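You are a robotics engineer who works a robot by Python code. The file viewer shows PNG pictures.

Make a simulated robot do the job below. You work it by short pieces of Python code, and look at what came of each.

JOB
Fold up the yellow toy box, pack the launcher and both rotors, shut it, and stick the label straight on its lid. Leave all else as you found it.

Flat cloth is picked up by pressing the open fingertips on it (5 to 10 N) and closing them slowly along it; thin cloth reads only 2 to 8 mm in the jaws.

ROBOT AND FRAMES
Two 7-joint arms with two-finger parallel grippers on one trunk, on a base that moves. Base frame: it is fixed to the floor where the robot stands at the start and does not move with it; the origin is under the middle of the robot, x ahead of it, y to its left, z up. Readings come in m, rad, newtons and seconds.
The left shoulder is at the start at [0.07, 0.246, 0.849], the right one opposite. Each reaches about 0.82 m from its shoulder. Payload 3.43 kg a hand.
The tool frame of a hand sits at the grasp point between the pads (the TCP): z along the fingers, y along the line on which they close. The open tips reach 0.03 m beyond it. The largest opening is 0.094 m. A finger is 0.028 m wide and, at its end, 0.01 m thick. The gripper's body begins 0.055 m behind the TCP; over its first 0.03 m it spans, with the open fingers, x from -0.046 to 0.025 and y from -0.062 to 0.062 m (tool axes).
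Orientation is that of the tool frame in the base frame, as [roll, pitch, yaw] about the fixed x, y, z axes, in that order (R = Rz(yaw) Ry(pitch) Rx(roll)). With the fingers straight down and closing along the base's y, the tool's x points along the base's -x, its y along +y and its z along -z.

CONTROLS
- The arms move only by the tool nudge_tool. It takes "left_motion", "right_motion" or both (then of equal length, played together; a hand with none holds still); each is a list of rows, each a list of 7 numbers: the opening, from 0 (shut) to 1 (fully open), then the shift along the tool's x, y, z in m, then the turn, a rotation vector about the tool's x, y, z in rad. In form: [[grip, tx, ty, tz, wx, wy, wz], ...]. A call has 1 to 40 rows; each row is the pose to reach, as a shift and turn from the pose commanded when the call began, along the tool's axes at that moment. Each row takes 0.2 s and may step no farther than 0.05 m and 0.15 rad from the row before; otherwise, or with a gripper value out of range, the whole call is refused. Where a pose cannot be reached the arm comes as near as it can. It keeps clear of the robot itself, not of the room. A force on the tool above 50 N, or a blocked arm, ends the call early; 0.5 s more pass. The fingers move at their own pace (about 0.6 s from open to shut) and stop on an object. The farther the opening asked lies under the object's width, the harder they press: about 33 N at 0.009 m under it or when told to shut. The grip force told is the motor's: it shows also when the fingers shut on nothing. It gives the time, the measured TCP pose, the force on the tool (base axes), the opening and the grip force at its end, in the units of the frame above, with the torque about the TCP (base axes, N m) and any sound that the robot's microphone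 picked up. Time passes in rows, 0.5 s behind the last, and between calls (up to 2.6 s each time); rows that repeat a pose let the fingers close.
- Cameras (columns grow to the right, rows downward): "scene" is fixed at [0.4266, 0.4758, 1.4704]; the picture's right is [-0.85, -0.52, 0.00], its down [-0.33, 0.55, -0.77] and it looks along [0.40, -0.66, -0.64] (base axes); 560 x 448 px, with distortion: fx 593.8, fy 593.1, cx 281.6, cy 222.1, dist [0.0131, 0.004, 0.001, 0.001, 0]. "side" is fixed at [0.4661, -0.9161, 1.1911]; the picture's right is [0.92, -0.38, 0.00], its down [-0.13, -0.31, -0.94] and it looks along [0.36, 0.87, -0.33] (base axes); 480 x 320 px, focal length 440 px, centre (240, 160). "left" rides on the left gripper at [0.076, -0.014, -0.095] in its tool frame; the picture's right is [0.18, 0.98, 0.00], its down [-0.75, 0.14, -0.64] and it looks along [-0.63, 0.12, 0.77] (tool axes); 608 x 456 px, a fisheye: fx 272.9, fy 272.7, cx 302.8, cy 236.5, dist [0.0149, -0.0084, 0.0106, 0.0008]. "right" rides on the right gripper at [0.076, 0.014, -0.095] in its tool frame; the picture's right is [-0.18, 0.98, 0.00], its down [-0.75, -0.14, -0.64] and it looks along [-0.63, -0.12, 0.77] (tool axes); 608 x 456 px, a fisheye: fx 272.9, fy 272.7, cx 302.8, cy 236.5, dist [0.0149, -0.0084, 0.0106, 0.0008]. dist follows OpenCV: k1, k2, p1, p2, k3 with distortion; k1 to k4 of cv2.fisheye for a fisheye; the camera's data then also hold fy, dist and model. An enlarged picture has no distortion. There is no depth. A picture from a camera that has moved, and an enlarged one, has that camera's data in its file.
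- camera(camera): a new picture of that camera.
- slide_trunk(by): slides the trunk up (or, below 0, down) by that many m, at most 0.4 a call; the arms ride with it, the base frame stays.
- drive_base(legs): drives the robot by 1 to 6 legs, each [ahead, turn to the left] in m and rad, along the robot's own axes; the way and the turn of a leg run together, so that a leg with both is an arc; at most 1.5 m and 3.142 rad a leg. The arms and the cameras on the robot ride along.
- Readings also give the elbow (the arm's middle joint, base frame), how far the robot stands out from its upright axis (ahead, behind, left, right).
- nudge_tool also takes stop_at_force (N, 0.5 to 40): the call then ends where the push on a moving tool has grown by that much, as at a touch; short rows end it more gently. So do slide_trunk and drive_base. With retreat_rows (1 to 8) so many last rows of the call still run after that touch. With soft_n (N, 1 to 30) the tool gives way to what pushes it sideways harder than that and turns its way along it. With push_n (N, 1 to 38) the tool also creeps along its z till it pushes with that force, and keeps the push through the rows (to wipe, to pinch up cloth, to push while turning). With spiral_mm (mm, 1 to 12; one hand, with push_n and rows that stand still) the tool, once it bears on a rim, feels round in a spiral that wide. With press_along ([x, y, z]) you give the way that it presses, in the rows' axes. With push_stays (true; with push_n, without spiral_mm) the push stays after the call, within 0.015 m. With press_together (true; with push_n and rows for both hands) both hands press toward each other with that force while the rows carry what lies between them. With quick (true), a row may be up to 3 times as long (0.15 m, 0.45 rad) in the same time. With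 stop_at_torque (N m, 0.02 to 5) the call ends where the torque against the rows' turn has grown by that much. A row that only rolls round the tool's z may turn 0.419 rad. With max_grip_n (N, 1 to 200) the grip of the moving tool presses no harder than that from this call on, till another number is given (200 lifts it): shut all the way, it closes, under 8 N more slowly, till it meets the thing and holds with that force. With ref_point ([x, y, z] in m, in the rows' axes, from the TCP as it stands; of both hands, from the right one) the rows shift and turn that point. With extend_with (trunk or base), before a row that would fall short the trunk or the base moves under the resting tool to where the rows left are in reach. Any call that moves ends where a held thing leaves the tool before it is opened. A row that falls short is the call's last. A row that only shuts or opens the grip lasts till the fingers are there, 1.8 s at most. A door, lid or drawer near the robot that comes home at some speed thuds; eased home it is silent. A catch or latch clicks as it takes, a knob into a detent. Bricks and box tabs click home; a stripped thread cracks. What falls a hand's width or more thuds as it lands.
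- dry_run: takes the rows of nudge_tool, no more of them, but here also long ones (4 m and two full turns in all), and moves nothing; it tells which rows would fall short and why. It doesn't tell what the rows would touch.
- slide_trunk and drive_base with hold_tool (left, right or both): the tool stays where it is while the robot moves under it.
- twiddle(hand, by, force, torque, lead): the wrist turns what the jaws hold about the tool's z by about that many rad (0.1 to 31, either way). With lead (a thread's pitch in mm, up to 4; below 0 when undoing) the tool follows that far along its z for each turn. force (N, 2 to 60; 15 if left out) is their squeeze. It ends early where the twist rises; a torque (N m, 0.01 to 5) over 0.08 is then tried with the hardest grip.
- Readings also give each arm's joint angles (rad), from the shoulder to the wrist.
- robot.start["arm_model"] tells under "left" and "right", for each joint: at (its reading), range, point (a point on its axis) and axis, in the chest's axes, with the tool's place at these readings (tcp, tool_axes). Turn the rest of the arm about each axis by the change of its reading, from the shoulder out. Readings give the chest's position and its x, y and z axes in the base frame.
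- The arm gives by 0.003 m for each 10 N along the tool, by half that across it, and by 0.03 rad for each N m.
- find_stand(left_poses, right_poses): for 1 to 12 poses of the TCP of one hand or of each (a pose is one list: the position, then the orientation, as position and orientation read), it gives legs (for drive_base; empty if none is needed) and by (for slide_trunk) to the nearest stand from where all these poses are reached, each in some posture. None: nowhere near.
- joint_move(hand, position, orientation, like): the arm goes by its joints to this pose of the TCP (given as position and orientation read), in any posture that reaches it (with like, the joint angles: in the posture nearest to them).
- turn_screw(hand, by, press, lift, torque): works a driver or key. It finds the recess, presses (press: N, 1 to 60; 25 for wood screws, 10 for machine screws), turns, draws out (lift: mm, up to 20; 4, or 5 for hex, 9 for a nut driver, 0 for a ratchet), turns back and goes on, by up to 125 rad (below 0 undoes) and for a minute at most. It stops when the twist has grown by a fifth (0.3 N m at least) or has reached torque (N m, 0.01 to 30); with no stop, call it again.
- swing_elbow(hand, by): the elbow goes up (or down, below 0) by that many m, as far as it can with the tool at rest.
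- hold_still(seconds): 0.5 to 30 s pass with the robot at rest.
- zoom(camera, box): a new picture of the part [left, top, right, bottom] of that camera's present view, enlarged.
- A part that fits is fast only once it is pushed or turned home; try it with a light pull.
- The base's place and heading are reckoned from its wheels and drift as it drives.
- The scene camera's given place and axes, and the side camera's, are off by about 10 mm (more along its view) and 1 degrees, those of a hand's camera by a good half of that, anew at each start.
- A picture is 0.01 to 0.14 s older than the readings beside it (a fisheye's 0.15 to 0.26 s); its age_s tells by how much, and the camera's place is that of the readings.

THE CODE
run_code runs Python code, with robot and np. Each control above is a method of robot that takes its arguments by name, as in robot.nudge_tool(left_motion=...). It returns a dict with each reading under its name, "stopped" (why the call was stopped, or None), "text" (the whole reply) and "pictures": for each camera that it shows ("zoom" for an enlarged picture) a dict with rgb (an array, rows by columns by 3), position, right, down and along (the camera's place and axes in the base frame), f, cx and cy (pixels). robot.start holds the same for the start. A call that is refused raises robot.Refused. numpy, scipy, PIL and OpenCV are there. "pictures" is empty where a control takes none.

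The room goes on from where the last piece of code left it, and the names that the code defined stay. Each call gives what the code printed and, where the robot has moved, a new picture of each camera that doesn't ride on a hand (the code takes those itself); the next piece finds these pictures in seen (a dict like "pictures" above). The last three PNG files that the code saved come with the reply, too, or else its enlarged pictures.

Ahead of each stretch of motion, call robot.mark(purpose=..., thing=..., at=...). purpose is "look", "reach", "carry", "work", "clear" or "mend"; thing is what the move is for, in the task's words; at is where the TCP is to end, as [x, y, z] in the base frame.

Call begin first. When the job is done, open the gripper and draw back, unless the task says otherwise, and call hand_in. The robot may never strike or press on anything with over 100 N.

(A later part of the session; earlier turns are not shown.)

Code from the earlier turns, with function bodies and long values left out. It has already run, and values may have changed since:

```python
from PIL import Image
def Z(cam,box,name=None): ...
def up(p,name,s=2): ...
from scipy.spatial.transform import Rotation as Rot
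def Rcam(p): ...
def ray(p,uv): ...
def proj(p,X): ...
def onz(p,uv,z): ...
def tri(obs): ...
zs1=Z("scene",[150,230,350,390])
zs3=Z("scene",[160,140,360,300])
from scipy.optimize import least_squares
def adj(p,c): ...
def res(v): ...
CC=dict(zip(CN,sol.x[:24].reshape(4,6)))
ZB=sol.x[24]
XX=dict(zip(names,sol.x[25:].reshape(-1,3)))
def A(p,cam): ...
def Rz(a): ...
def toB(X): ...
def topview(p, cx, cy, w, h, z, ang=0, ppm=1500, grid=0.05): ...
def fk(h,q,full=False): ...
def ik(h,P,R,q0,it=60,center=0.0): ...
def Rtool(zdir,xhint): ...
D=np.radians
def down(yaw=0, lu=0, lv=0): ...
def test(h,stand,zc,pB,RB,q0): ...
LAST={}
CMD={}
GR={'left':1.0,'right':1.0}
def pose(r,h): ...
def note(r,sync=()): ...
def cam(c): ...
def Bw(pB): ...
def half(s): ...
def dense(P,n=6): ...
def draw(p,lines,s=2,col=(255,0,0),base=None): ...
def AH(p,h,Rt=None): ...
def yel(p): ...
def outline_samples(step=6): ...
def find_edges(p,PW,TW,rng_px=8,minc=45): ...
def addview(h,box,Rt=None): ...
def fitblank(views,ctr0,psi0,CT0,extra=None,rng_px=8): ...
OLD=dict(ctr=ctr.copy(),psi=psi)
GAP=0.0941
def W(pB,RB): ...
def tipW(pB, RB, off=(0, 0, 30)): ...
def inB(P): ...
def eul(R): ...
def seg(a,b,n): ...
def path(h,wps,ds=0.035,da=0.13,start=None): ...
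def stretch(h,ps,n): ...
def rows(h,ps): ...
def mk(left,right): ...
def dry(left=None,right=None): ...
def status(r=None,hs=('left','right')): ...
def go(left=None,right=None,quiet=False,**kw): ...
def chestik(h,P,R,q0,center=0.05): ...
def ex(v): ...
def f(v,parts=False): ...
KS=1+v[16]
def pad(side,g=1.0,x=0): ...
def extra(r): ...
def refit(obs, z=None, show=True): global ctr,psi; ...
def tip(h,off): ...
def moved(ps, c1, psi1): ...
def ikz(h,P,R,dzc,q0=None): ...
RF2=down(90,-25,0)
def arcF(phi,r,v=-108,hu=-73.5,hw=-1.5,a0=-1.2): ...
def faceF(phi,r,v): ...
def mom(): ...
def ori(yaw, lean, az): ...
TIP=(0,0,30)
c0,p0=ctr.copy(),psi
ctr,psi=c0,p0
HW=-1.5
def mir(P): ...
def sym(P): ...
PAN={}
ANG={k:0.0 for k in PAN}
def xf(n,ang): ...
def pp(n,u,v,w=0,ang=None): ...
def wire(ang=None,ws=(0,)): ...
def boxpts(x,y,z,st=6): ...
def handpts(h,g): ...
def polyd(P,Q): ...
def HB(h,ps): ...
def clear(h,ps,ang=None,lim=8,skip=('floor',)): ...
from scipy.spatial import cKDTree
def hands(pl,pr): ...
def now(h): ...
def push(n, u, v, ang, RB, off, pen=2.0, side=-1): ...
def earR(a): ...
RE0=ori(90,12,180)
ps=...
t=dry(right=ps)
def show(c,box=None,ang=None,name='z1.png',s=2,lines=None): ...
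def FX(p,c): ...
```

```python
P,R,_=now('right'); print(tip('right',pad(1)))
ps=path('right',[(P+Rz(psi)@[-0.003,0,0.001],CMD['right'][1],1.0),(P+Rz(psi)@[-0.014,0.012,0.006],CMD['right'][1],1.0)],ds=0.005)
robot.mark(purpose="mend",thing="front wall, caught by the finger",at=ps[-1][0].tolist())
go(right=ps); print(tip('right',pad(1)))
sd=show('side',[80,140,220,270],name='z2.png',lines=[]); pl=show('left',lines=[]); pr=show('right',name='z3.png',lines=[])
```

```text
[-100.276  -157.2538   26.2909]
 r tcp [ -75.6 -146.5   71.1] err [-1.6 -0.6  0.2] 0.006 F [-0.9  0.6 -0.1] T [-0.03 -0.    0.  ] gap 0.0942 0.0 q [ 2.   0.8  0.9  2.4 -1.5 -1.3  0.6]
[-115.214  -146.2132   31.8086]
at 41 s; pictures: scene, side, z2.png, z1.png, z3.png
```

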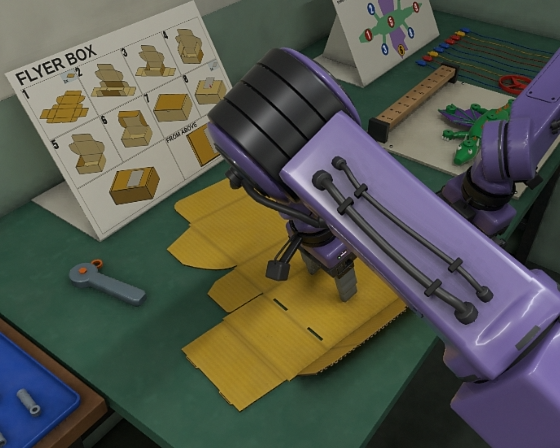

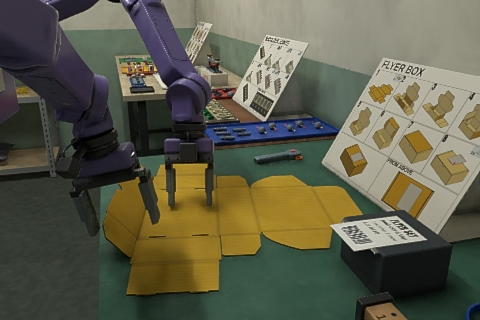

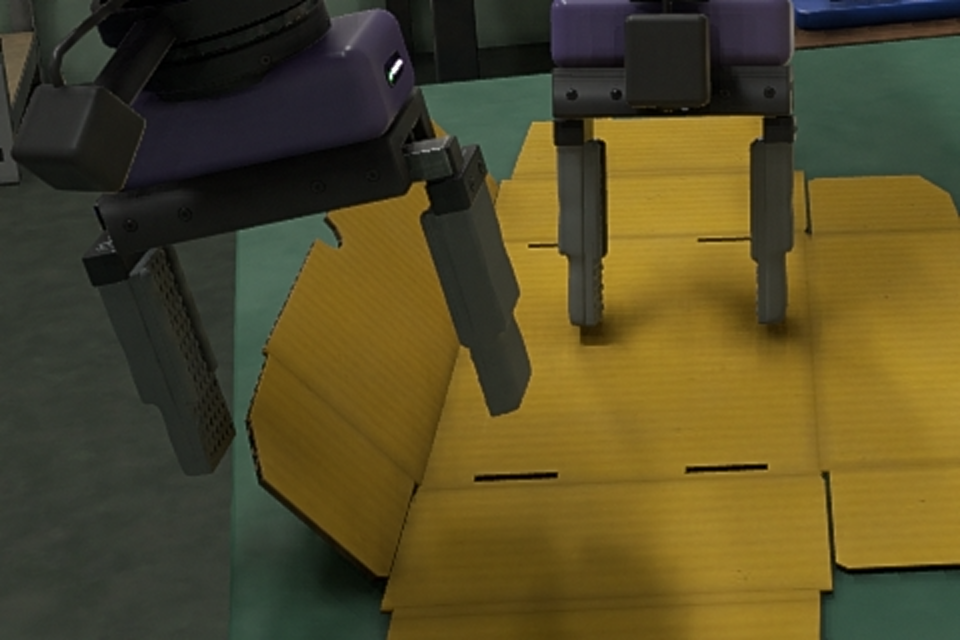

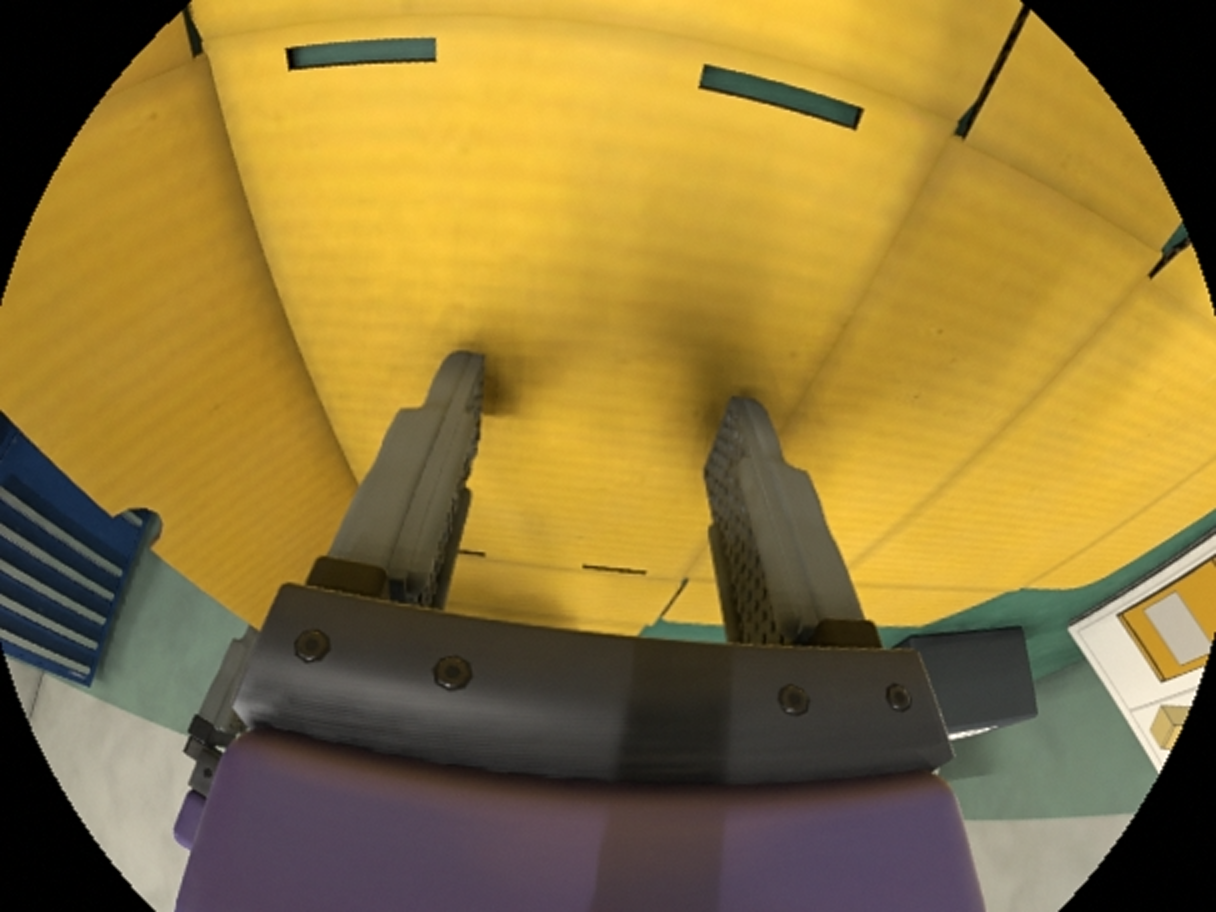

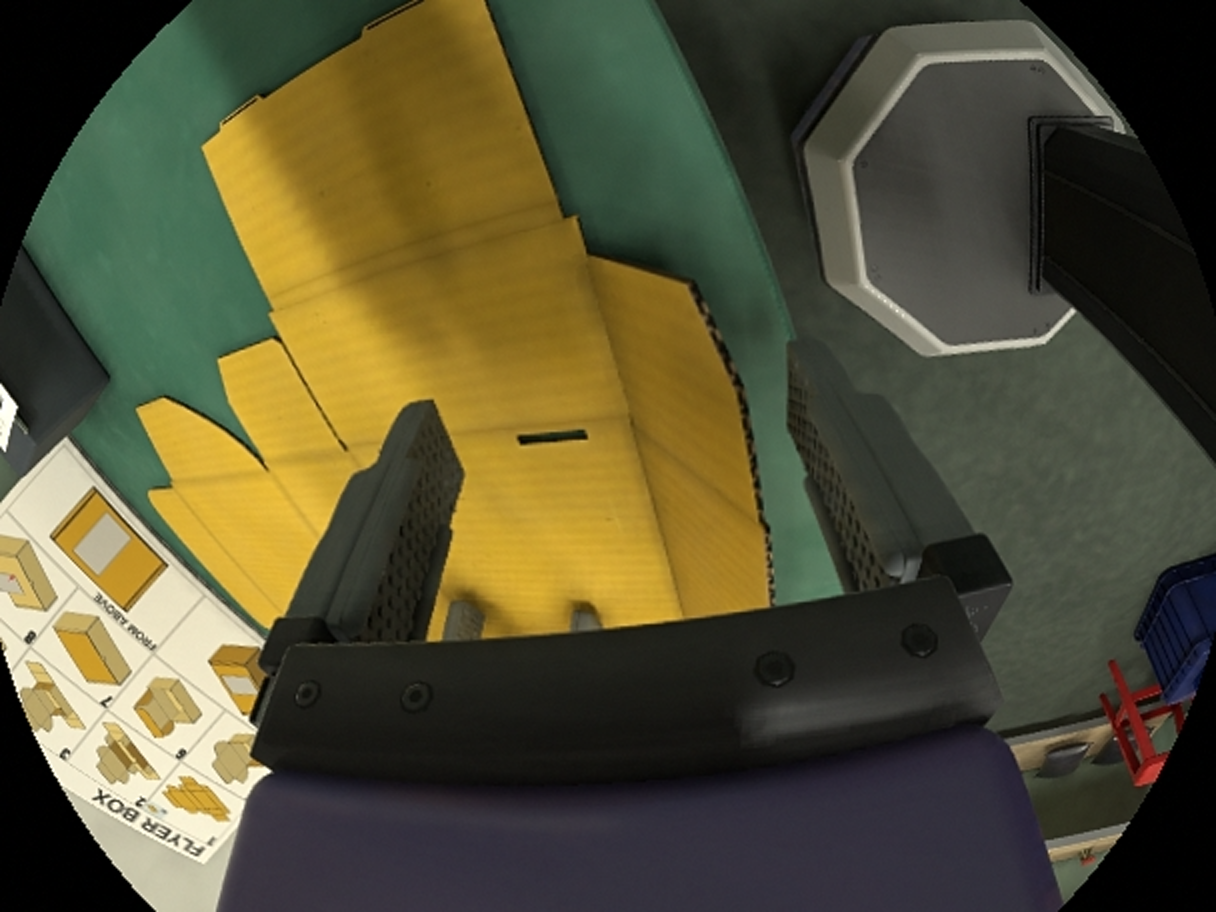

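```python
def fit(obs,free=(),pose_=True,show=True):
    # obs: (adjusted pic, panel, (u,v[,w]) flat mm, pixel in the 2x picture)
    global ctr,psi
    def g(x):
        c=np.r_[x[:2],ctr[2]]; a=dict(zip(free,np.degrees(x[3:])))
        r=[(proj(p,c+Rz(x[2])@pp(n,*b,ang=a)/1000)[0]-np.array(uv)/2)*np.linalg.norm(ctr-p['position'])/p['f']*1000 for p,n,b,uv in obs]
        return np.r_[np.concatenate(r),(x[:3]-np.r_[ctr[:2],psi])*(1 if pose_ else 1e5)]
    s=least_squares(g,np.r_[ctr[:2],psi,[D(ANG[k]) for k in free]],x_scale=0.01)
    for k,a in zip(free,np.degrees(s.x[3:])): ANG[k]=round(float(a),1)
    if show: print('shift',inB(np.r_[s.x[:2],ctr[2]]).round(1),'turn',np.degrees(s.x[2]-psi).round(2),{k:ANG[k] for k in free},'res(mm)',s.fun[:-3].round(1))
    ctr=np.r_[s.x[:2],ctr[2]]; psi=s.x[2]
K=lambda a,b:(a*KS,b*KS)
ANG['F']=45
fit([(pr,'floor',K(-37.4,-103.3),(553,437)),(pr,'floor',K(72.9,-107.8),(346,450)),(pr,'oR',K(72.2,-185),(270,314)),(pr,'oR',K(-72.2,-185),(578,216)),(pr,'iR',K(65.3,-263.2),(203,148)),(pr,'lid',K(147.5,-100),(268,470)),(pr,'wR',K(255,-164),(137,408)),(pr,'F',K(-145.3,-107.3),(762,521)),(pr,'eFR',K(-127.7,-173),(689,284)),
 (pl,'floor',K(-37.4,103.3),(362,54)),(pl,'floor',K(37.4,103.3),(781,96)),(pl,'floor',K(72.9,107.8),(961,136)),(pl,'floor',K(37.4,-103.3),(614,569)),(pl,'F',K(-145.3,11),(111,517))],['F','eFR'])
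print(ctr,np.degrees(psi)); status()
Image.fromarray(draw(sd,wire())).save('z1.png')
```

```text
shift [ 2.4 -1.4  0. ] turn 3.79 {'F': 48.4, 'eFR': 0.1} res(mm) [-1.6  1.8 -1.3  1.1 -2.4 -0.1 -1.9  1.1 -2.7 -0.9 -1.5  1.3 -2.4  0.3  2.5  4.4  0.5  1.  -2.6  1.4 -0.8  1.5 -1.6  1.2 -0.4  0.8 -0.  -0.9]
[ 0.6584 -0.1491  0.8028] -18.20036207803835
 l tcp [18.9 22.2 32.6] err [-2.4 -1.8  7.7] 0.017 F [-2.9  1.1 25.6] T [ 0.14 -0.04  0.32] gap 0.065 0.0 q [2.  0.1 0.6 1.7 2.4 0.6 2. ]
 r tcp [ -87.4 -139.6   71.1] err [-1.6 -0.5  0.2] 0.006 F [-0.9  0.7 -0.1] T [-0.03  0.    0.  ] gap 0.0942 0.0 q [ 2.   0.8  0.9  2.4 -1.5 -1.3  0.6]
at 41 s; pictures: z1.png
```

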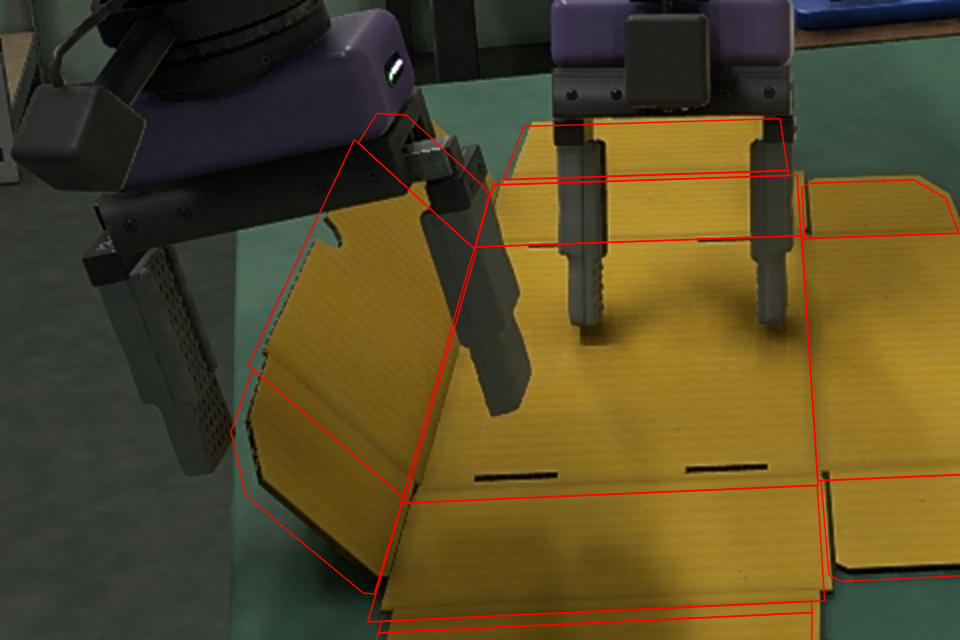

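```python
# recalibrate the side camera against the blank in the present frame
p=Z('side',[80,140,220,270])
SP=[('floor',K(-37.4,-103.3),(516,477)),('floor',K(37.4,-103.3),(726,467)),('floor',K(37.4,103.3),(724,240)),('floor',K(72.9,-107.8),(825,474)),('oR',K(72.2,-185),(832,590)),('oR',K(-72.2,-185),(381,610)),('oL',K(72.2,185),(803,172)),('iL',K(65.3,263.2),(792,116)),('iL',K(-65.3,263.2),(533,122)),('F',K(-145.3,-107.3),(267,351)),('eFR',K(-127.7,-173),(262,480))]
def g(c): return np.r_[np.concatenate([(proj(adj(p,c),Bw(pp(n,*b)))[0]-np.array(uv)/2)/1.5 for n,b,uv in SP]),(c-CC['side'])/np.r_[[0.008]*3,[0.006]*3]]
s=least_squares(g,CC['side'],x_scale=0.01); CF={'side':s.x,'scene':CC['scene'].copy()}; print(s.x,s.fun.round(1))
def FX(p,c): return adj(p,CF[c])
C=(0,47.05,12)
def edgeF(phi,v,pen=1.0): return pp('F',-146.8+pen,v,-3,{'F':phi})
ps=path('right',[(*tipW(edgeF(48,-75)+[-9,0,0],ori(90,14,180),C),1.0),(*tipW(edgeF(50,-60),ori(90,14,180),C),1.0)],ds=0.02)
ps+=[(*tipW(edgeF(a,-60,2),ori(90,l,180),C),1.0) for a,l in((58,14),(66,13),(74,11),(82,7))]
for g_,w,l in((0.8,48,4),(0.55,45,1),(0.3,43,0),(0.12,42,0)): ps.append((*tipW((-77,-60,w),ori(90,l,180),pad(1,g_)),g_))
ps+=[(*tipW((-73.3,-60,42),down(90),TIP),0.0)]*3
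print([clear('right',p_,{'F':90},lim=3) for p_ in ps[-4:-2]],min(hands(now('left'),p_) for p_ in ps))
robot.mark(purpose="reach",thing="front wall (pinch it)",at=ps[-1][0].tolist())
t=dry(right=ps)
if 'every row' in t: go(right=ps,max_grip_n=25); ANG['F']=90; status(hs=['left'])
sd=show('side',[80,120,240,270],name='z2.png')
```

```text
[-0.0053 -0.0124  0.0042 -0.0056  0.0005 -0.0026] [ 0.1 -0.1  0.1  0.7  2.3  0.   0.2 -0.8 -0.2  0.  -0.  -0.6  0.3 -0.3 -1.7 -0.   0.   0.  -1.1  0.7  0.1  0.4 -0.7 -1.1  0.1 -0.1 -0.9  0.5]
[{'tip+:F': 2.2, 'fin+:F': 2.2}, {'tip+:F': 0.0, 'fin+:F': 0.0, 'tip-:F': 0.0, 'fin-:F': 0.0}] 38.3
DRY 16 every row is in reach
 r tcp [-75.3 -61.3  76.1] err [-2.  -1.3  4.1] 0.006 F [-3.  -1.5  8.6] T [-0.01  0.12  0.01] gap 0.0254 1.1 q [ 1.9  0.5  1.1  2.1 -1.1 -1.3  0.4]
 l tcp [18.9 22.2 32.6] err [-2.4 -1.8  7.7] 0.016 F [ 0.4  1.3 23.3] T [0.13 0.02 0.33] gap 0.065 0.1 q [2.  0.1 0.6 1.7 2.4 0.6 2. ]
at 46 s; pictures: scene, side, z2.png
```

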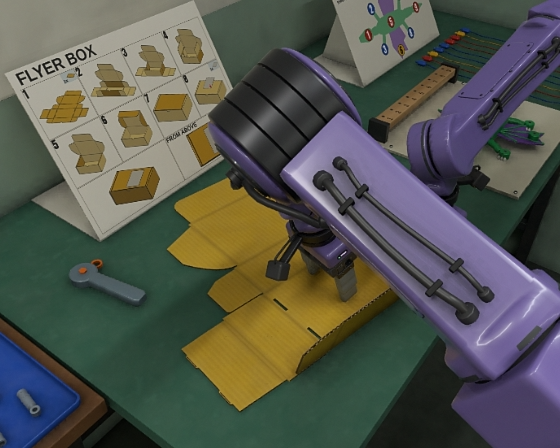

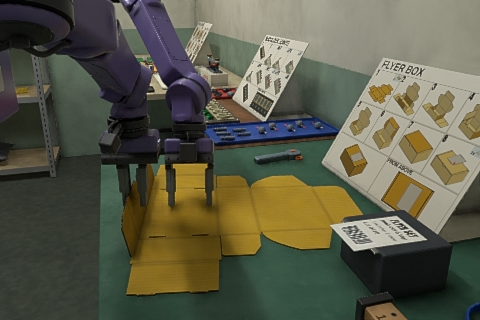

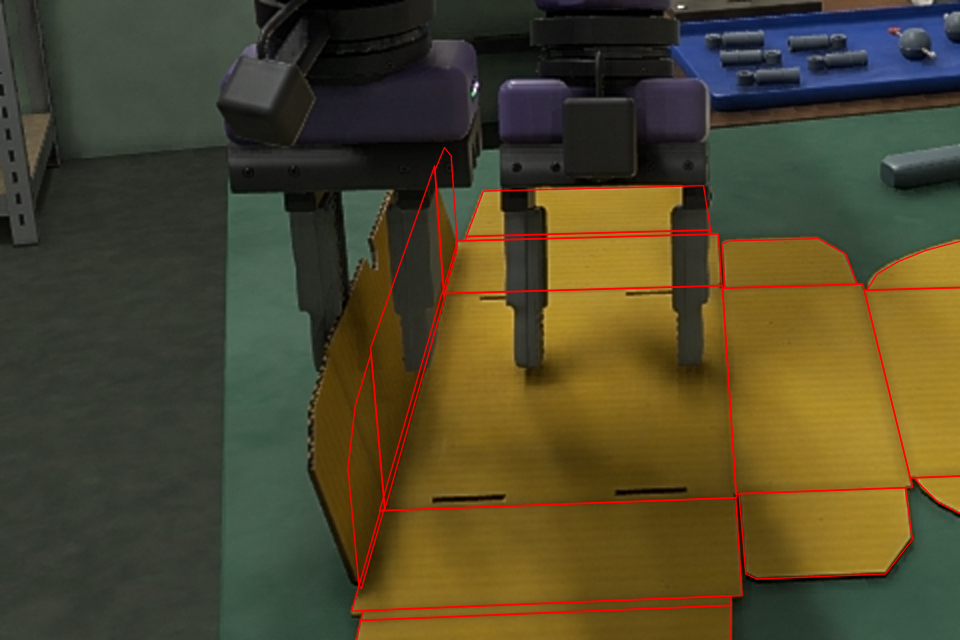

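```python
up(Z('right',[270,170,410,290]),'z1.png',1)
ps=path('right',[(*tipW((-73.3,-60,52),down(90),TIP),0.0)],ds=0.005); ps+=[ps[-1]]*3
go(right=ps,max_grip_n=200)
sd=show('side',[80,120,240,270],name='z2.png')
up(Z('right',[240,150,380,290]),'z3.png',1)
```

```text
r tcp [-72.5 -59.4  79.4] err [ 0.8  0.6 -2.6] 0.018 F [  4.7   2.2 -10.5] T [ 0.07 -0.45 -0.05] gap 0.0029 33.0 q [ 1.9  0.5  1.1  2.1 -1.1 -1.4  0.4]
at 47 s; pictures: scene, side, z1.png, z2.png, z3.png
```

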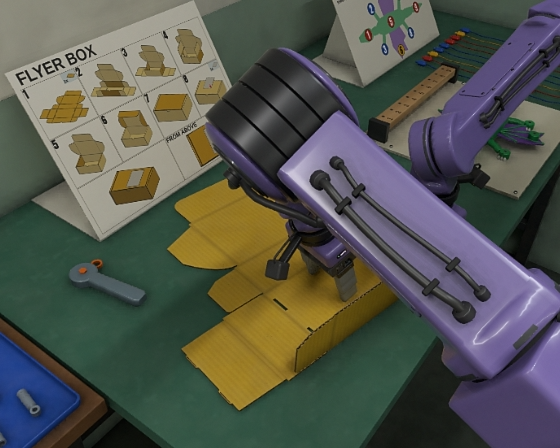

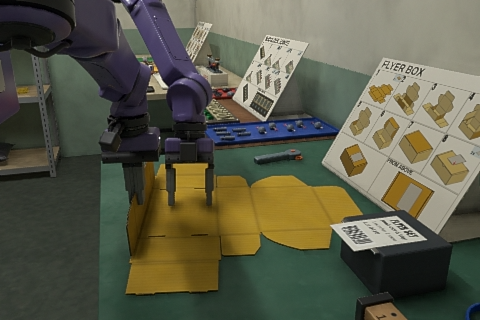

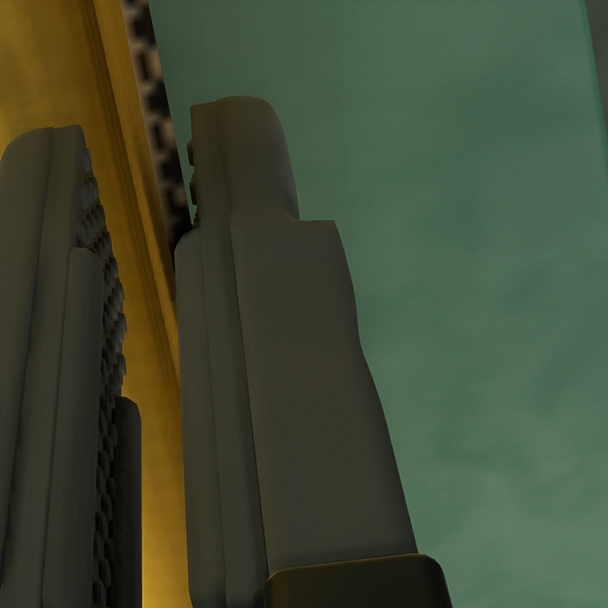

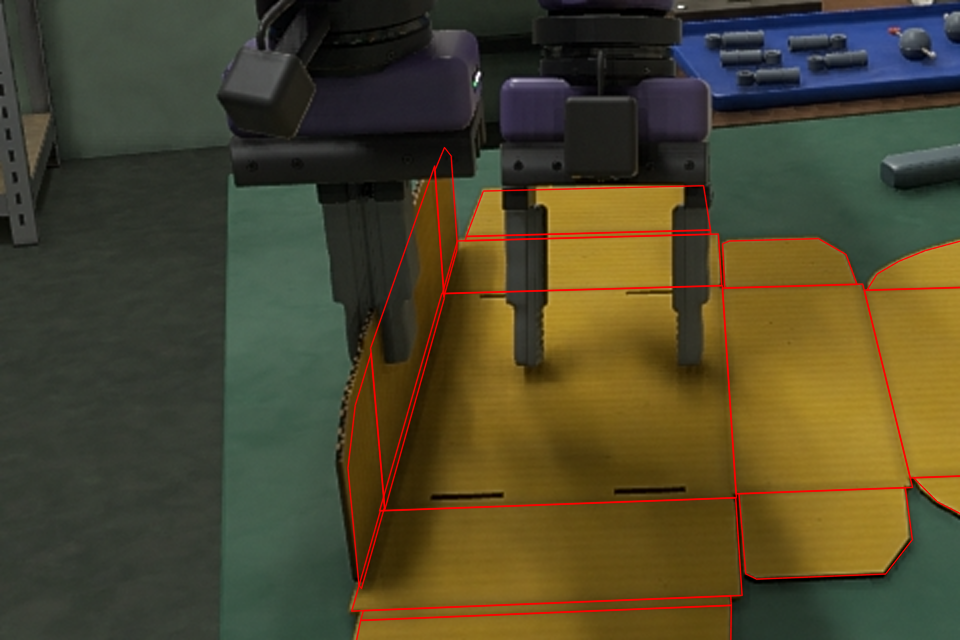

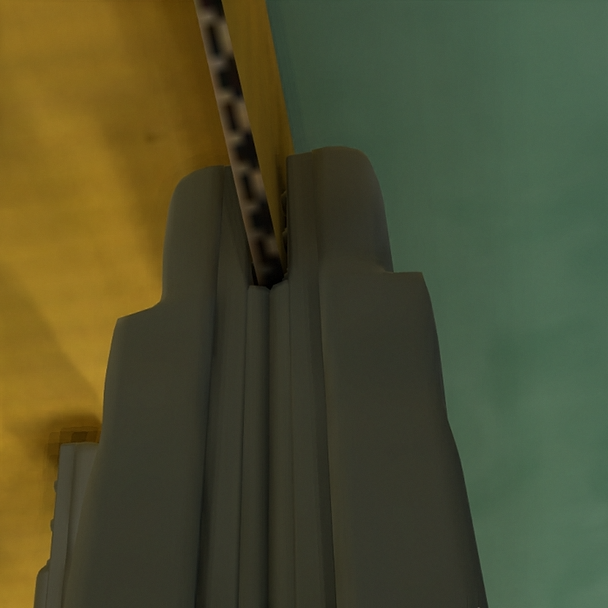

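```python
P,R,_=now('right')
RH=down(-90,0,20)
pl_=path('left',[(CMD['left'][0]+Rz(psi)@[0.002,0,0.016],CMD['left'][1]),tipW((110,48,12),RH,(14,0,30)),tipW((128,55,5),RH,(14,0,30))],ds=0.025)+[]
pl_+=path('left',[tipW((128,55,-6),RH,(14,0,30))],ds=0.004,start=pl_[-1])
pr_=[(P+Rz(psi)@[0.0005,0.0005,-0.0005],CMD['right'][1],0.0)]*len(pl_)
robot.mark(purpose="reach",thing="back wall (hold it down)",at=pl_[-1][0].tolist())
t=dry(pl_,pr_)
if 'every row' in t: go(pl_,pr_)
pl=show('left')
```

```text
DRY 9 every row is in reach
 l tcp [126.3  51.6  32.9] err [-1.7 -0.5  5.9] 0.005 F [-3.3 -0.3 19.2] T [ 0.09  0.03 -0.06] gap 0.0649 0.2 q [1.8 0.1 0.7 1.2 2.4 0.9 1.7]
 r tcp [-72.2 -59.5  79.8] err [-0.2 -0.6  0.9] 0.012 F [ 4.   1.4 -0.1] T [-0.31 -0.35  0.  ] gap 0.0025 33.1 q [ 1.9  0.5  1.1  2.1 -1.1 -1.4  0.4]
at 49 s; pictures: scene, side, z1.png
```

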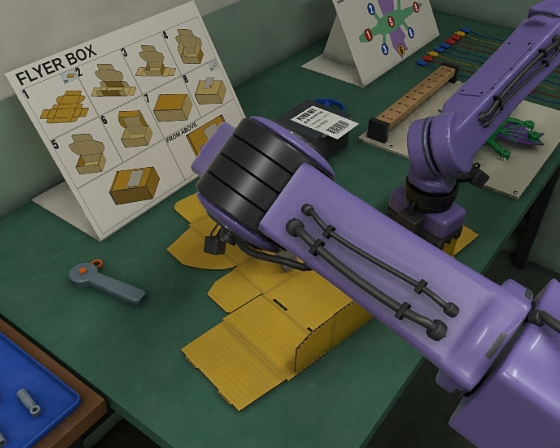

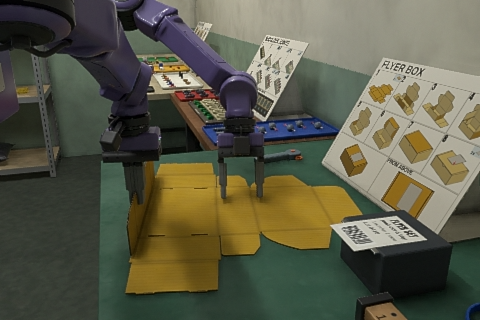

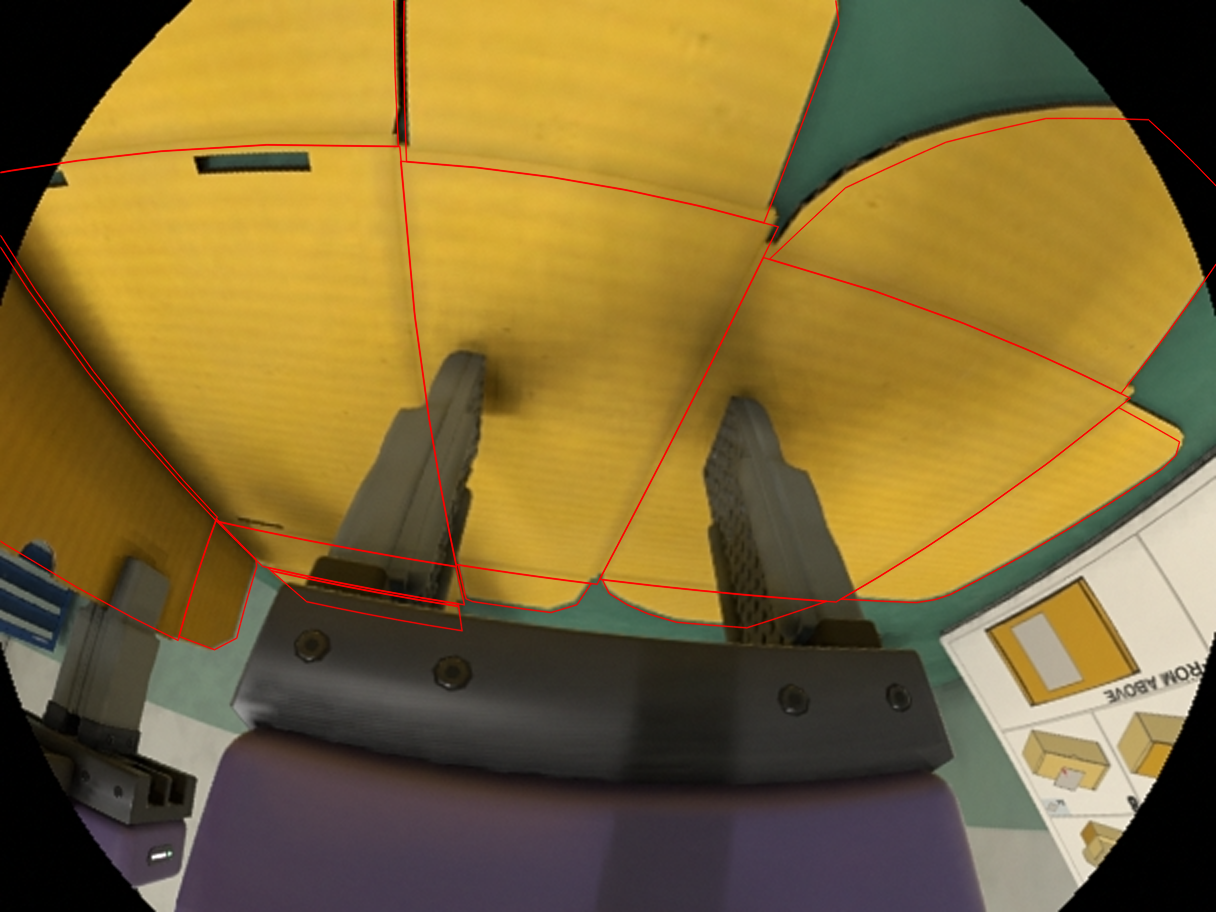

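```python
P0r,R0r=CMD['right']; b0=inB(P0r); RB0=Rz(psi).T@R0r
def lifted(al):
    Ry=lambda a:Rot.from_rotvec([0,D(a),0]).as_matrix()
    hb=np.array([73.3,0,HW]); hf=np.array([-73.3,0,HW]); f=hb+Ry(al)@(hf-hb); Rh=Ry(al*0.3)
    return (*W(f+Rh@(b0-hf),Rh@RB0),0.0)
upp=[lifted(a) for a in(3,7,12,18,25)]; upp2=[lifted(a) for a in(34,43,52,61,70)]
print(min(hands(now('left'),p_) for p_ in upp+upp2))
robot.mark(purpose="work",thing="break the back crease of the box",at=upp2[-1][0].tolist())
t=dry(right=upp+upp2)
if 'every row' in t:
    go(right=upp); status(hs=['left'])
    if np.linalg.norm(LAST['right_wrist_force'])<15: go(right=upp2); status(hs=['left'])
```

```text
89.7
DRY 10 every row is in reach
 r tcp [-47.6 -58.5 138.8] err [ 0.2  0.3 -1.2] 0.006 F [ 3.6  1.9 -3. ] T [-0.1  -0.3   0.01] gap 0.0025 32.5 q [ 1.9  0.5  1.2  1.9 -0.8 -1.5  0.2]
 l tcp [126.4  51.6  33. ] err [-1.6 -0.5  6. ] 0.006 F [-3.2  1.2 21.4] T [ 0.09  0.15 -0.13] gap 0.0649 0.0 q [1.8 0.1 0.7 1.2 2.4 0.9 1.7]
 r tcp [ 53.1 -59.4 208.8] err [-0.1 -0.6 -2.1] 0.008 F [-0.1 -0.8 -6.5] T [-0.17 -0.13  0.  ] gap 0.0025 33.1 q [ 1.9  0.3  1.2  1.3 -0.2 -2.   0. ]
 l tcp [126.5  51.5  33.2] err [-1.5 -0.7  6.2] 0.009 F [-2.9  1.5 20.8] T [0.11 0.19 0.04] gap 0.0649 0.0 q [1.8 0.1 0.7 1.2 2.4 0.9 1.7]
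at 52 s; pictures: scene, side
```

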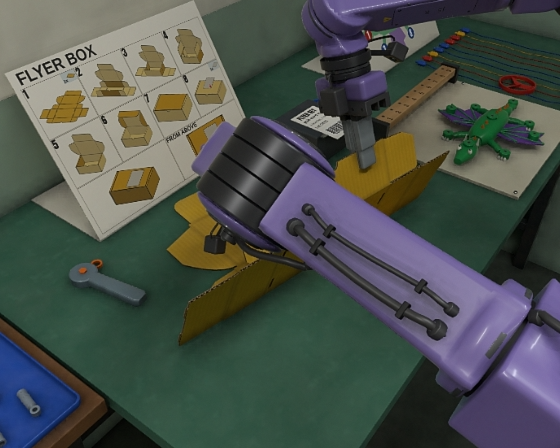

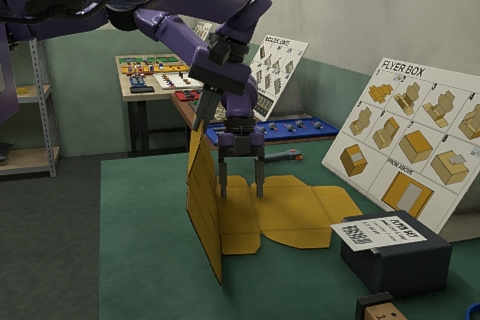

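```python
RH=down(-90,0,20); O=(14,0,30)
pr_=[lifted(a) for a in(62,54,46,39,32,25,18,11,5,1,0,0,0,0,0)]
L0=(*CMD['left'],GR['left'])
lw=[(128,55,-6),(128,55,-6),(128,55,-2),(128,57,22),(120,58,52),(100,58,72),(72,56,72),(45,52,58),(22,48,36),(10,45,16),(8,45,6),(8,45,2),(8,45,-2),(8,45,-6),(8,45,-7)]
pl_=[(*tipW(p,RH,O),GR['left']) for p in lw]
print(min(hands(a,b) for a,b in zip(pl_,pr_)))
robot.mark(purpose="work",thing="lay the box floor down and hold it",at=pl_[-1][0].tolist())
t=dry(pl_,pr_)
if 'every row' in t: go(pl_,pr_)
ANG['B']=30
sd=show('side',[80,100,380,300],name='z2.png')
```

```text
56.6
DRY 15 every row is in reach
 l tcp [ 6.7 41.4 32.9] err [-1.3 -0.7  6.9] 0.003 F [-1.8  2.  24.4] T [0.11 0.05 0.04] gap 0.0649 0.1 q [2.1 0.2 0.6 1.8 2.4 0.5 2.1]
 r tcp [-73.7 -58.7  77.9] err [-1.7  0.2 -1. ] 0.009 F [ 3.4 -0.7 -2.1] T [ 0.07 -0.33 -0.04] gap 0.0026 32.8 q [ 1.9  0.5  1.1  2.1 -1.1 -1.3  0.4]
at 56 s; pictures: scene, side, z2.png
```

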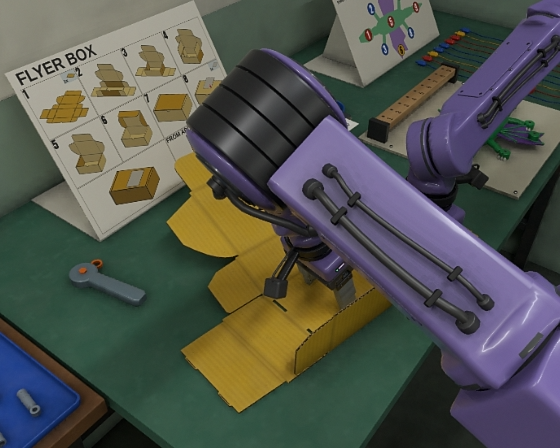

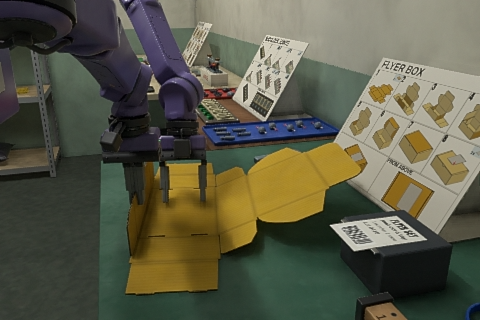

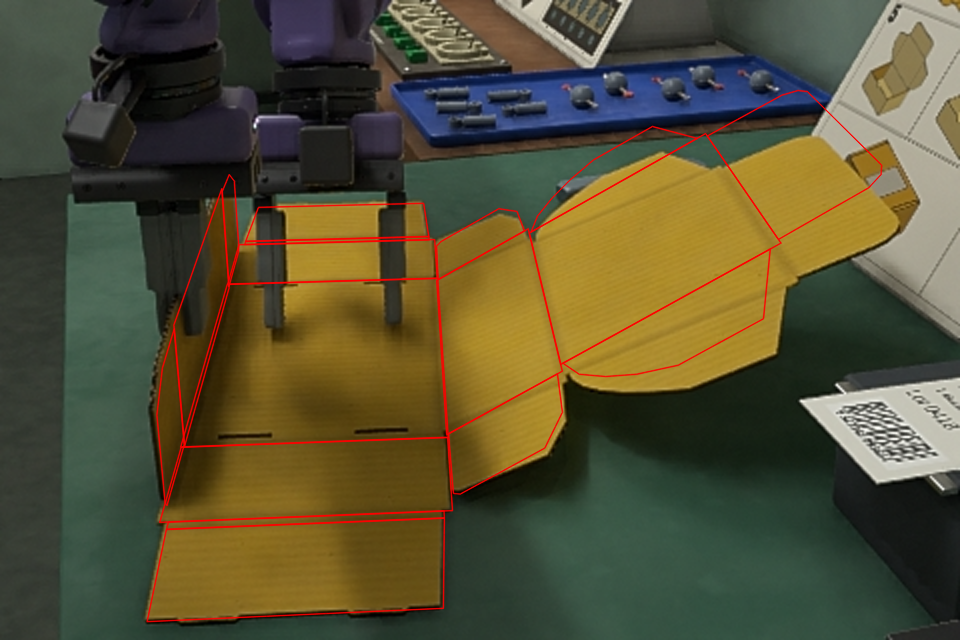

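```python
fit([(sd,'wR',K(255,-164),(777,352)),(sd,'wR',K(206.3,-164),(690,389)),(sd,'lid',K(283.5,-99.7),(797,283)),(sd,'lid',K(283.5,99.7),(722,166)),(sd,'eBR',K(127.7,-173),(549,459)),(sd,'lid',K(147.5,-100),(568,374))],['B','lid'],pose_=False)
# things of the room in the present frame (first survey, corrected for scale and drift)
def new(X): return np.array([0.6916,-0.1508,0.8028])+KS*Rz(-0.5079-OLD['psi'])@(np.array(X)-OLD['ctr'])
LAB=np.array([new(XX[k]) for k in('_labTL','_labTR','_labBR','_labBL')]); print(LAB,inB(LAB).round(0))
def labclear(h,ps):
    X=np.vstack(list(HB(h,ps).values())); L=inB(LAB); e1=(L[0]-L[3]);e1/=np.linalg.norm(e1); e2=(L[2]-L[3]);e2/=np.linalg.norm(e2)
    a=(X-L[3])@e1;b=(X-L[3])@e2;w=X[:,2]-L[3,2]
    d1=np.sqrt(np.maximum(np.maximum(-a,a-115),0)**2+np.maximum(np.maximum(-b,b-76),0)**2+w**2)
    d2=np.sqrt(np.maximum(np.maximum(28-a,a-150),0)**2+np.maximum(np.maximum(-20-b,b-96),0)**2+np.maximum(w,0)**2)
    return round(float(min(d1.min(),d2.min())),0)
def rod(phi,r=122,vt=-128,lean=58,az=-105,yaw=0,pen=2):
    RB=ori(yaw,lean,az); ang={'B':phi,'lid':0}
    n=xf('B',{**ANG,**ang})[0]@[0,0,-1]; p=pp('B',73.3+r,vt,-3,ang)
    ps=(*tipW(p,RB,TIP),0.0); H=HB('right',ps); X=np.vstack([H[k] for k in('tip+','tip-','fin+','fin-')]); X=X[X[:,1]>-158]
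    d=((X-p)@n).min()
    return (*tipW(p-n*(d+pen),RB,TIP),0.0)
for phi in(15,24,50,70,85,110,135,160):
    p=rod(phi); print(phi,inB(p[0]).round(0),ikz('right',p[0],p[1],0),clear('right',p,{'B':max(phi,24),'F':48}),labclear('right',p),hands(now('left'),p))
```

```text
shift [-0. -0.  0.] turn -0.0 {'B': 24.2, 'lid': -1.7} res(mm) [ 2.1  0.6  0.5 -0.1  1.3 -1.1 -0.8 -0.6  0.6 -1.8  0.9  0.2]
[[ 0.9321 -0.4492  0.8754]
 [ 0.9206 -0.5237  0.8758]
 [ 0.8077 -0.5071  0.8748]
 [ 0.8185 -0.4319  0.8746]] [[ 354. -200.   73.]
 [ 366. -274.   73.]
 [ 254. -294.   72.]
 [ 240. -219.   72.]]
15 [ 194. -153.    9.] (array([ 1.25,  0.69,  1.4 ,  1.03, -0.15, -0.89, -0.12]), np.float64(0.0)) {'tip-:table': -14.9} 19.0 195.4
24 [ 195. -153.   27.] (array([ 1.29,  0.71,  1.38,  1.08, -0.16, -0.88, -0.08]), np.float64(0.0)) {'fin+:wR': 0.0, 'tip-:table': 2.9} 15.0 195.4
50 [ 177. -153.   81.] (array([ 1.43,  0.84,  1.33,  1.31, -0.23, -0.82,  0.04]), np.float64(0.0)) {'fin+:wR': 0.0, 'fin-:wR': 7.5} 46.0 187.9
70 [ 143. -153.  116.] (array([ 1.53,  0.97,  1.28,  1.54, -0.33, -0.75,  0.15]), np.float64(0.0)) {'fin+:wR': 0.0, 'fin-:wR': 1.9} 86.0 173.8
85 [ 108. -153.  133.] (array([ 1.6 ,  1.09,  1.25,  1.73, -0.42, -0.7 ,  0.23]), np.float64(0.0)) {'tip+:wR': 6.0, 'fin+:wR': 0.0, 'fin-:wR': 0.0} 125.0 161.0
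110 [  43. -153.  136.] (array([ 1.64,  1.26,  1.19,  2.  , -0.59, -0.6 ,  0.32]), np.float64(0.0)) {'tip+:wR': 1.8, 'fin+:wR': 0.0, 'tip-:wR': 0.3, 'fin-:wR': 0.0} 186.0 142.7
135 [  -8. -153.  112.] (array([ 1.61,  1.37,  1.13,  2.16, -0.72, -0.5 ,  0.31]), np.float64(0.0)) {'tip+:wR': 1.5, 'fin+:wR': 3.4, 'tip-:wR': 0.0, 'fin-:wR': 0.0} 228.0 142.5
160 [ -43. -153.   70.] (array([ 1.49,  1.4 ,  1.1 ,  2.21, -0.75, -0.39,  0.15]), np.float64(0.0)) {'tip+:wR': 3.5, 'tip-:wR': 0.0, 'fin-:wR': 0.1} 253.0 146.3
at 56 s; pictures: none, as the robot has not moved
```

```python
def rod(phi,r=128,vt=-134,lean=66,az=-115,yaw=0,pen=2):
    RB=ori(yaw,lean,az); ang={'B':phi,'lid':0}
    n=xf('B',{**ANG,**ang})[0]@[0,0,-1]; p=pp('B',73.3+r,vt,-3,ang)
    ps=(*tipW(p,RB,TIP),0.0); H=HB('right',ps); X=np.vstack([H[k] for k in('tip+','tip-','fin+','fin-')]); X=X[X[:,1]>-157]
    d=((X-p)@n).min()
    return (*tipW(p-n*(d+pen),RB,TIP),0.0)
pe=rod(24,pen=-4); RBe=Rz(psi).T@pe[1]; te=inB(pe[0])+RBe@TIP; print(te)
ps=path('right',[(*tipW((-76,-62,56),down(90),TIP),0.3),(*tipW((-76,-75,95),ori(82,5,-90),TIP),0.35),(*tipW((20,-165,105),ori(50,28,-105),TIP),0.0),(*tipW((130,-185,62),ori(12,56,-115),TIP),0.0),(*tipW(te-RBe@[0,0,42]+[0,0,-10],RBe,TIP),0.0),pe],ds=0.04,da=0.14)
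for p in ps[2:]: print(inB(p[0]).round(0),clear('right',p,{'F':55},lim=6),labclear('right',p),ikz('right',p[0],p[1],0)[0][4:])
robot.mark(purpose="reach",thing="lid's right wing, from below",at=ps[-1][0].tolist())
t=dry(right=ps)
```

```text
[ 206.1493 -134.       14.8156]
[-76. -78. 125.] {} 303.0 [-1.03 -1.34  0.42]
[-58. -98. 126.] {} 281.0 [-1.06 -1.29  0.4 ]
[ -39. -118.  128.] {} 260.0 [-1.07 -1.24  0.37]
[ -21. -138.  129.] {} 238.0 [-1.08 -1.18  0.34]
[  -2. -158.  130.] {} 218.0 [-1.07 -1.13  0.3 ]
[  16. -179.  131.] {} 202.0 [-1.05 -1.07  0.26]
[  34. -183.  123.] {} 183.0 [-1.01 -0.97  0.21]
[  51. -188.  114.] {} 166.0 [-0.95 -0.87  0.15]
[  68. -193.  105.] {} 150.0 [-0.87 -0.78  0.08]
[  85. -198.   96.] {} 135.0 [-0.77 -0.7  -0.  ]
[ 102. -203.   88.] {} 116.0 [-0.63 -0.62 -0.1 ]
[ 119. -208.   79.] {} 98.0 [-0.49 -0.57 -0.21]
[ 149. -201.   56.] {} 74.0 [-0.25 -0.61 -0.36]
[ 178. -194.   34.] {'body:table': 3.5} 52.0 [-0.05 -0.69 -0.45]
[ 195. -159.   27.] {'fin+:wR': 1.6, 'body:table': -3.6} 31.0 [-0.12 -0.66 -0.4 ]
DRY 17 every row is in reach
at 56 s; pictures: scene, side
```

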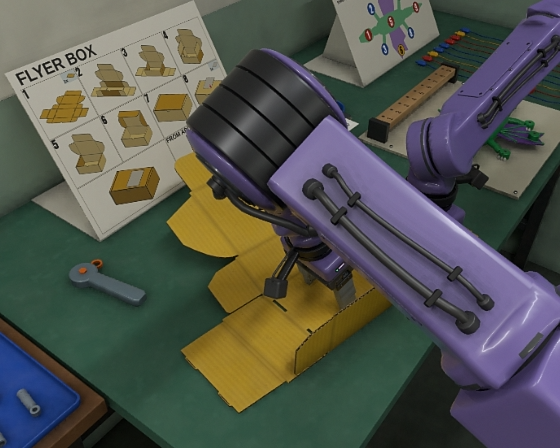

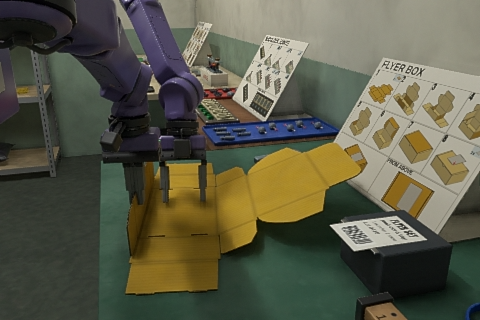

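```python
def rod(phi,r=150,vt=-142,lean=62,az=-115,yaw=0,gap=0.5):
    RB=ori(yaw,lean,az); ang={'B':phi,'lid':-1.7 if phi<25 else 0,'F':48}
    n=xf('B',{**ANG,**ang})[0]@[0,0,-1]; p=pp('B',73.3+r,vt,-3,ang); s=60.
    R,t=xf('wR',{**ANG,**ang}); X0=np.vstack([v_ for k,v_ in handpts('right',0).items() if k[:3] in('tip','fin')]); X0=(X0-TIP)@RB.T
    L=(X0+p-t)@R; m=polyd(PAN['wR'][3],L[:,:2])<1.5
    s=(L[m,2]+3).max()+gap
    return (*tipW(p+n*s,RB,TIP),0.0)
for r_ in(140,155):
  for lean in(55,62,70):
    for az,yaw in((-110,0),(-120,0),(-120,30),(-120,60)):
        p=rod(24,r_,-143,lean,az,yaw,3); lo=min(X[:,2].min() for X in HB('right',p).values())+3
        print(r_,lean,az,yaw,'table',round(lo),'label',labclear('right',p),clear('right',p,{'F':48},lim=6))
```

```text
140 55 -110 0 table 7 label 5.0 {'fin+:wR': 1.8}
140 55 -120 0 table 1 label 18.0 {'fin+:wR': 3.0, 'tip-:table': 1.2}
140 55 -120 30 table -8 label 15.0 {'fin+:wR': 3.5, 'tip-:table': -7.7}
140 55 -120 60 table -6 label 1.0 {'fin+:wR': 3.4, 'cam:table': -6.4}
140 62 -110 0 table 9 label 11.0 {'fin+:wR': 1.8}
140 62 -120 0 table 5 label 25.0 {'fin+:wR': 3.6, 'body:table': 5.3}
140 62 -120 30 table -9 label 24.0 {'fin+:wR': 3.5, 'cam:table': -8.7}
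140 62 -120 60 table -16 label 5.0 {'fin+:wR': 1.0, 'cam:table': -15.9}
140 70 -110 0 table -2 label 17.0 {'fin+:wR': 3.3, 'body:table': -1.6}
140 70 -120 0 table -4 label 32.0 {'fin+:wR': 3.3, 'body:table': -3.8}
140 70 -120 30 table -23 label 32.0 {'fin+:wR': 3.5, 'cam:iR': 4.7, 'cam:table': -23.2}
140 70 -120 60 table -31 label 12.0 {'fin+:wR': 1.8, 'cam:table': -31.3}
155 55 -110 0 table 8 label 1.0 {'fin+:wR': 3.5}
155 55 -120 0 table 4 label 7.0 {'fin+:wR': 3.6, 'tip-:table': 4.1}
155 55 -120 30 table -2 label 1.0 {'fin+:wR': 3.5, 'tip-:table': -2.0}
155 55 -120 60 table -4 label 0.0 {'fin+:wR': 3.7, 'cam:table': -4.3}
155 62 -110 0 table 12 label 1.0 {'fin+:wR': 3.5}
155 62 -120 0 table 9 label 10.0 {'fin+:wR': 3.7}
155 62 -120 30 table -3 label 10.0 {'fin+:wR': 3.5, 'cam:table': -3.0}
155 62 -120 60 table -13 label 1.0 {'fin+:wR': 1.6, 'cam:table': -13.4}
155 70 -110 0 table 3 label 3.0 {'fin+:wR': 2.2, 'body:table': 3.3}
155 70 -120 0 table 1 label 17.0 {'fin+:wR': 3.2, 'body:table': 1.1}
155 70 -120 30 table -17 label 20.0 {'fin+:wR': 3.5, 'cam:table': -17.5}
155 70 -120 60 table -31 label 1.0 {'fin+:wR': 3.7, 'cam:table': -30.8}
at 56 s; pictures: none, as the robot has not moved
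```

```python
for r_ in(142,150):
  for lean in(60,66):
    for az,yaw in((-112,-12),(-112,-25),(-120,-12),(-120,-25)):
        p=rod(24,r_,-148,lean,az,yaw,3); lo=min(X[:,2].min() for X in HB('right',p).values())+3
        print(r_,lean,az,yaw,'table',round(lo),'label',labclear('right',p),clear('right',p,{'F':48},lim=6),inB(p[0]+p[1]@TIP/1000).round(0))
```

```text
142 60 -112 -12 table 11 label 13.0 {'fin+:wR': 3.4} [ 220. -148.   18.]
142 60 -112 -25 table 10 label 11.0 {'fin+:wR': 1.3} [ 221. -148.   17.]
142 60 -120 -12 table 10 label 26.0 {'fin+:wR': 1.9} [ 220. -148.   19.]
142 60 -120 -25 table 7 label 22.0 {'fin+:wR': 3.5} [ 222. -148.   14.]
142 66 -112 -12 table 6 label 17.0 {'fin+:wR': 2.7, 'body:table': 6.0} [ 218. -148.   23.]
142 66 -112 -25 table 4 label 12.0 {'fin+:wR': 3.5, 'body:table': 3.5} [ 220. -148.   18.]
142 66 -120 -12 table 4 label 30.0 {'fin+:wR': 3.3, 'body:table': 3.6} [ 218. -148.   22.]
142 66 -120 -25 table 3 label 27.0 {'fin+:wR': 3.4, 'body:table': 3.2} [ 220. -148.   19.]
150 60 -112 -12 table 11 label 4.0 {'fin+:wR': 3.6} [ 229. -148.   18.]
150 60 -112 -25 table 10 label 2.0 {'fin+:wR': 3.5} [ 229. -148.   17.]
150 60 -120 -12 table 10 label 17.0 {'fin+:wR': 3.4} [ 228. -148.   19.]
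150 60 -120 -25 table 10 label 16.0 {'fin+:wR': 1.1} [ 229. -148.   17.]
150 66 -112 -12 table 6 label 9.0 {'fin+:wR': 3.5} [ 227. -148.   23.]
150 66 -112 -25 table 7 label 6.0 {'fin+:wR': 3.5} [ 227. -148.   21.]
150 66 -120 -12 table 6 label 22.0 {'fin+:wR': 2.2, 'body:table': 5.8} [ 226. -148.   24.]
150 66 -120 -25 table 3 label 19.0 {'fin+:wR': 3.5, 'body:table': 3.4} [ 228. -148.   19.]
at 56 s; pictures: none, as the robot has not moved
```

```python
pe=rod(24,145,-147,60,-118,-12,3); RBe=Rz(psi).T@pe[1]; te=inB(pe[0])+RBe@TIP; print(te)
ps=path('right',[(*tipW((-76,-62,56),down(90),TIP),0.3),(*tipW((-76,-75,95),ori(82,5,-90),TIP),0.35),(*tipW((25,-170,105),ori(45,28,-105),TIP),0.0),(*tipW((140,-200,55),ori(5,52,-118),TIP),0.0),(*tipW(te+[-14,-32,6],RBe,TIP),0.0),pe],ds=0.04,da=0.14)
for p in ps[-6:]: print(inB(p[0]).round(0),clear('right',p,{'F':55},lim=9),labclear('right',p))
robot.mark(purpose="reach",thing="lid's right wing, from below",at=ps[-1][0].tolist())
t=dry(right=ps)
if 'every row' in t: go(right=ps)
ANG['F']=48
sd=show('side',[80,100,380,300],name='z2.png'); pl=show('left')
```

```text
[ 223.5987 -147.       17.4197]
[ 111. -215.   83.] {} 106.0
[ 129. -221.   73.] {} 88.0
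[ 152. -215.   62.] {} 70.0
[ 175. -208.   50.] {} 53.0
[ 197. -202.   38.] {} 36.0
[ 211. -170.   32.] {'fin+:wR': 3.1, 'tip-:table': 8.8} 18.0
DRY 19 every row is in reach
 r tcp [ 211.1 -170.4   33. ] err [-0.3 -0.5  0.6] 0.003 F [-1.1 -0.6 -0.1] T [-0.02  0.    0.03] gap 0.0 25.8 q [ 1.3  0.8  1.4  1.2 -0.2 -0.6 -0.1]
at 61 s; pictures: scene, side, z2.png, z1.png
```

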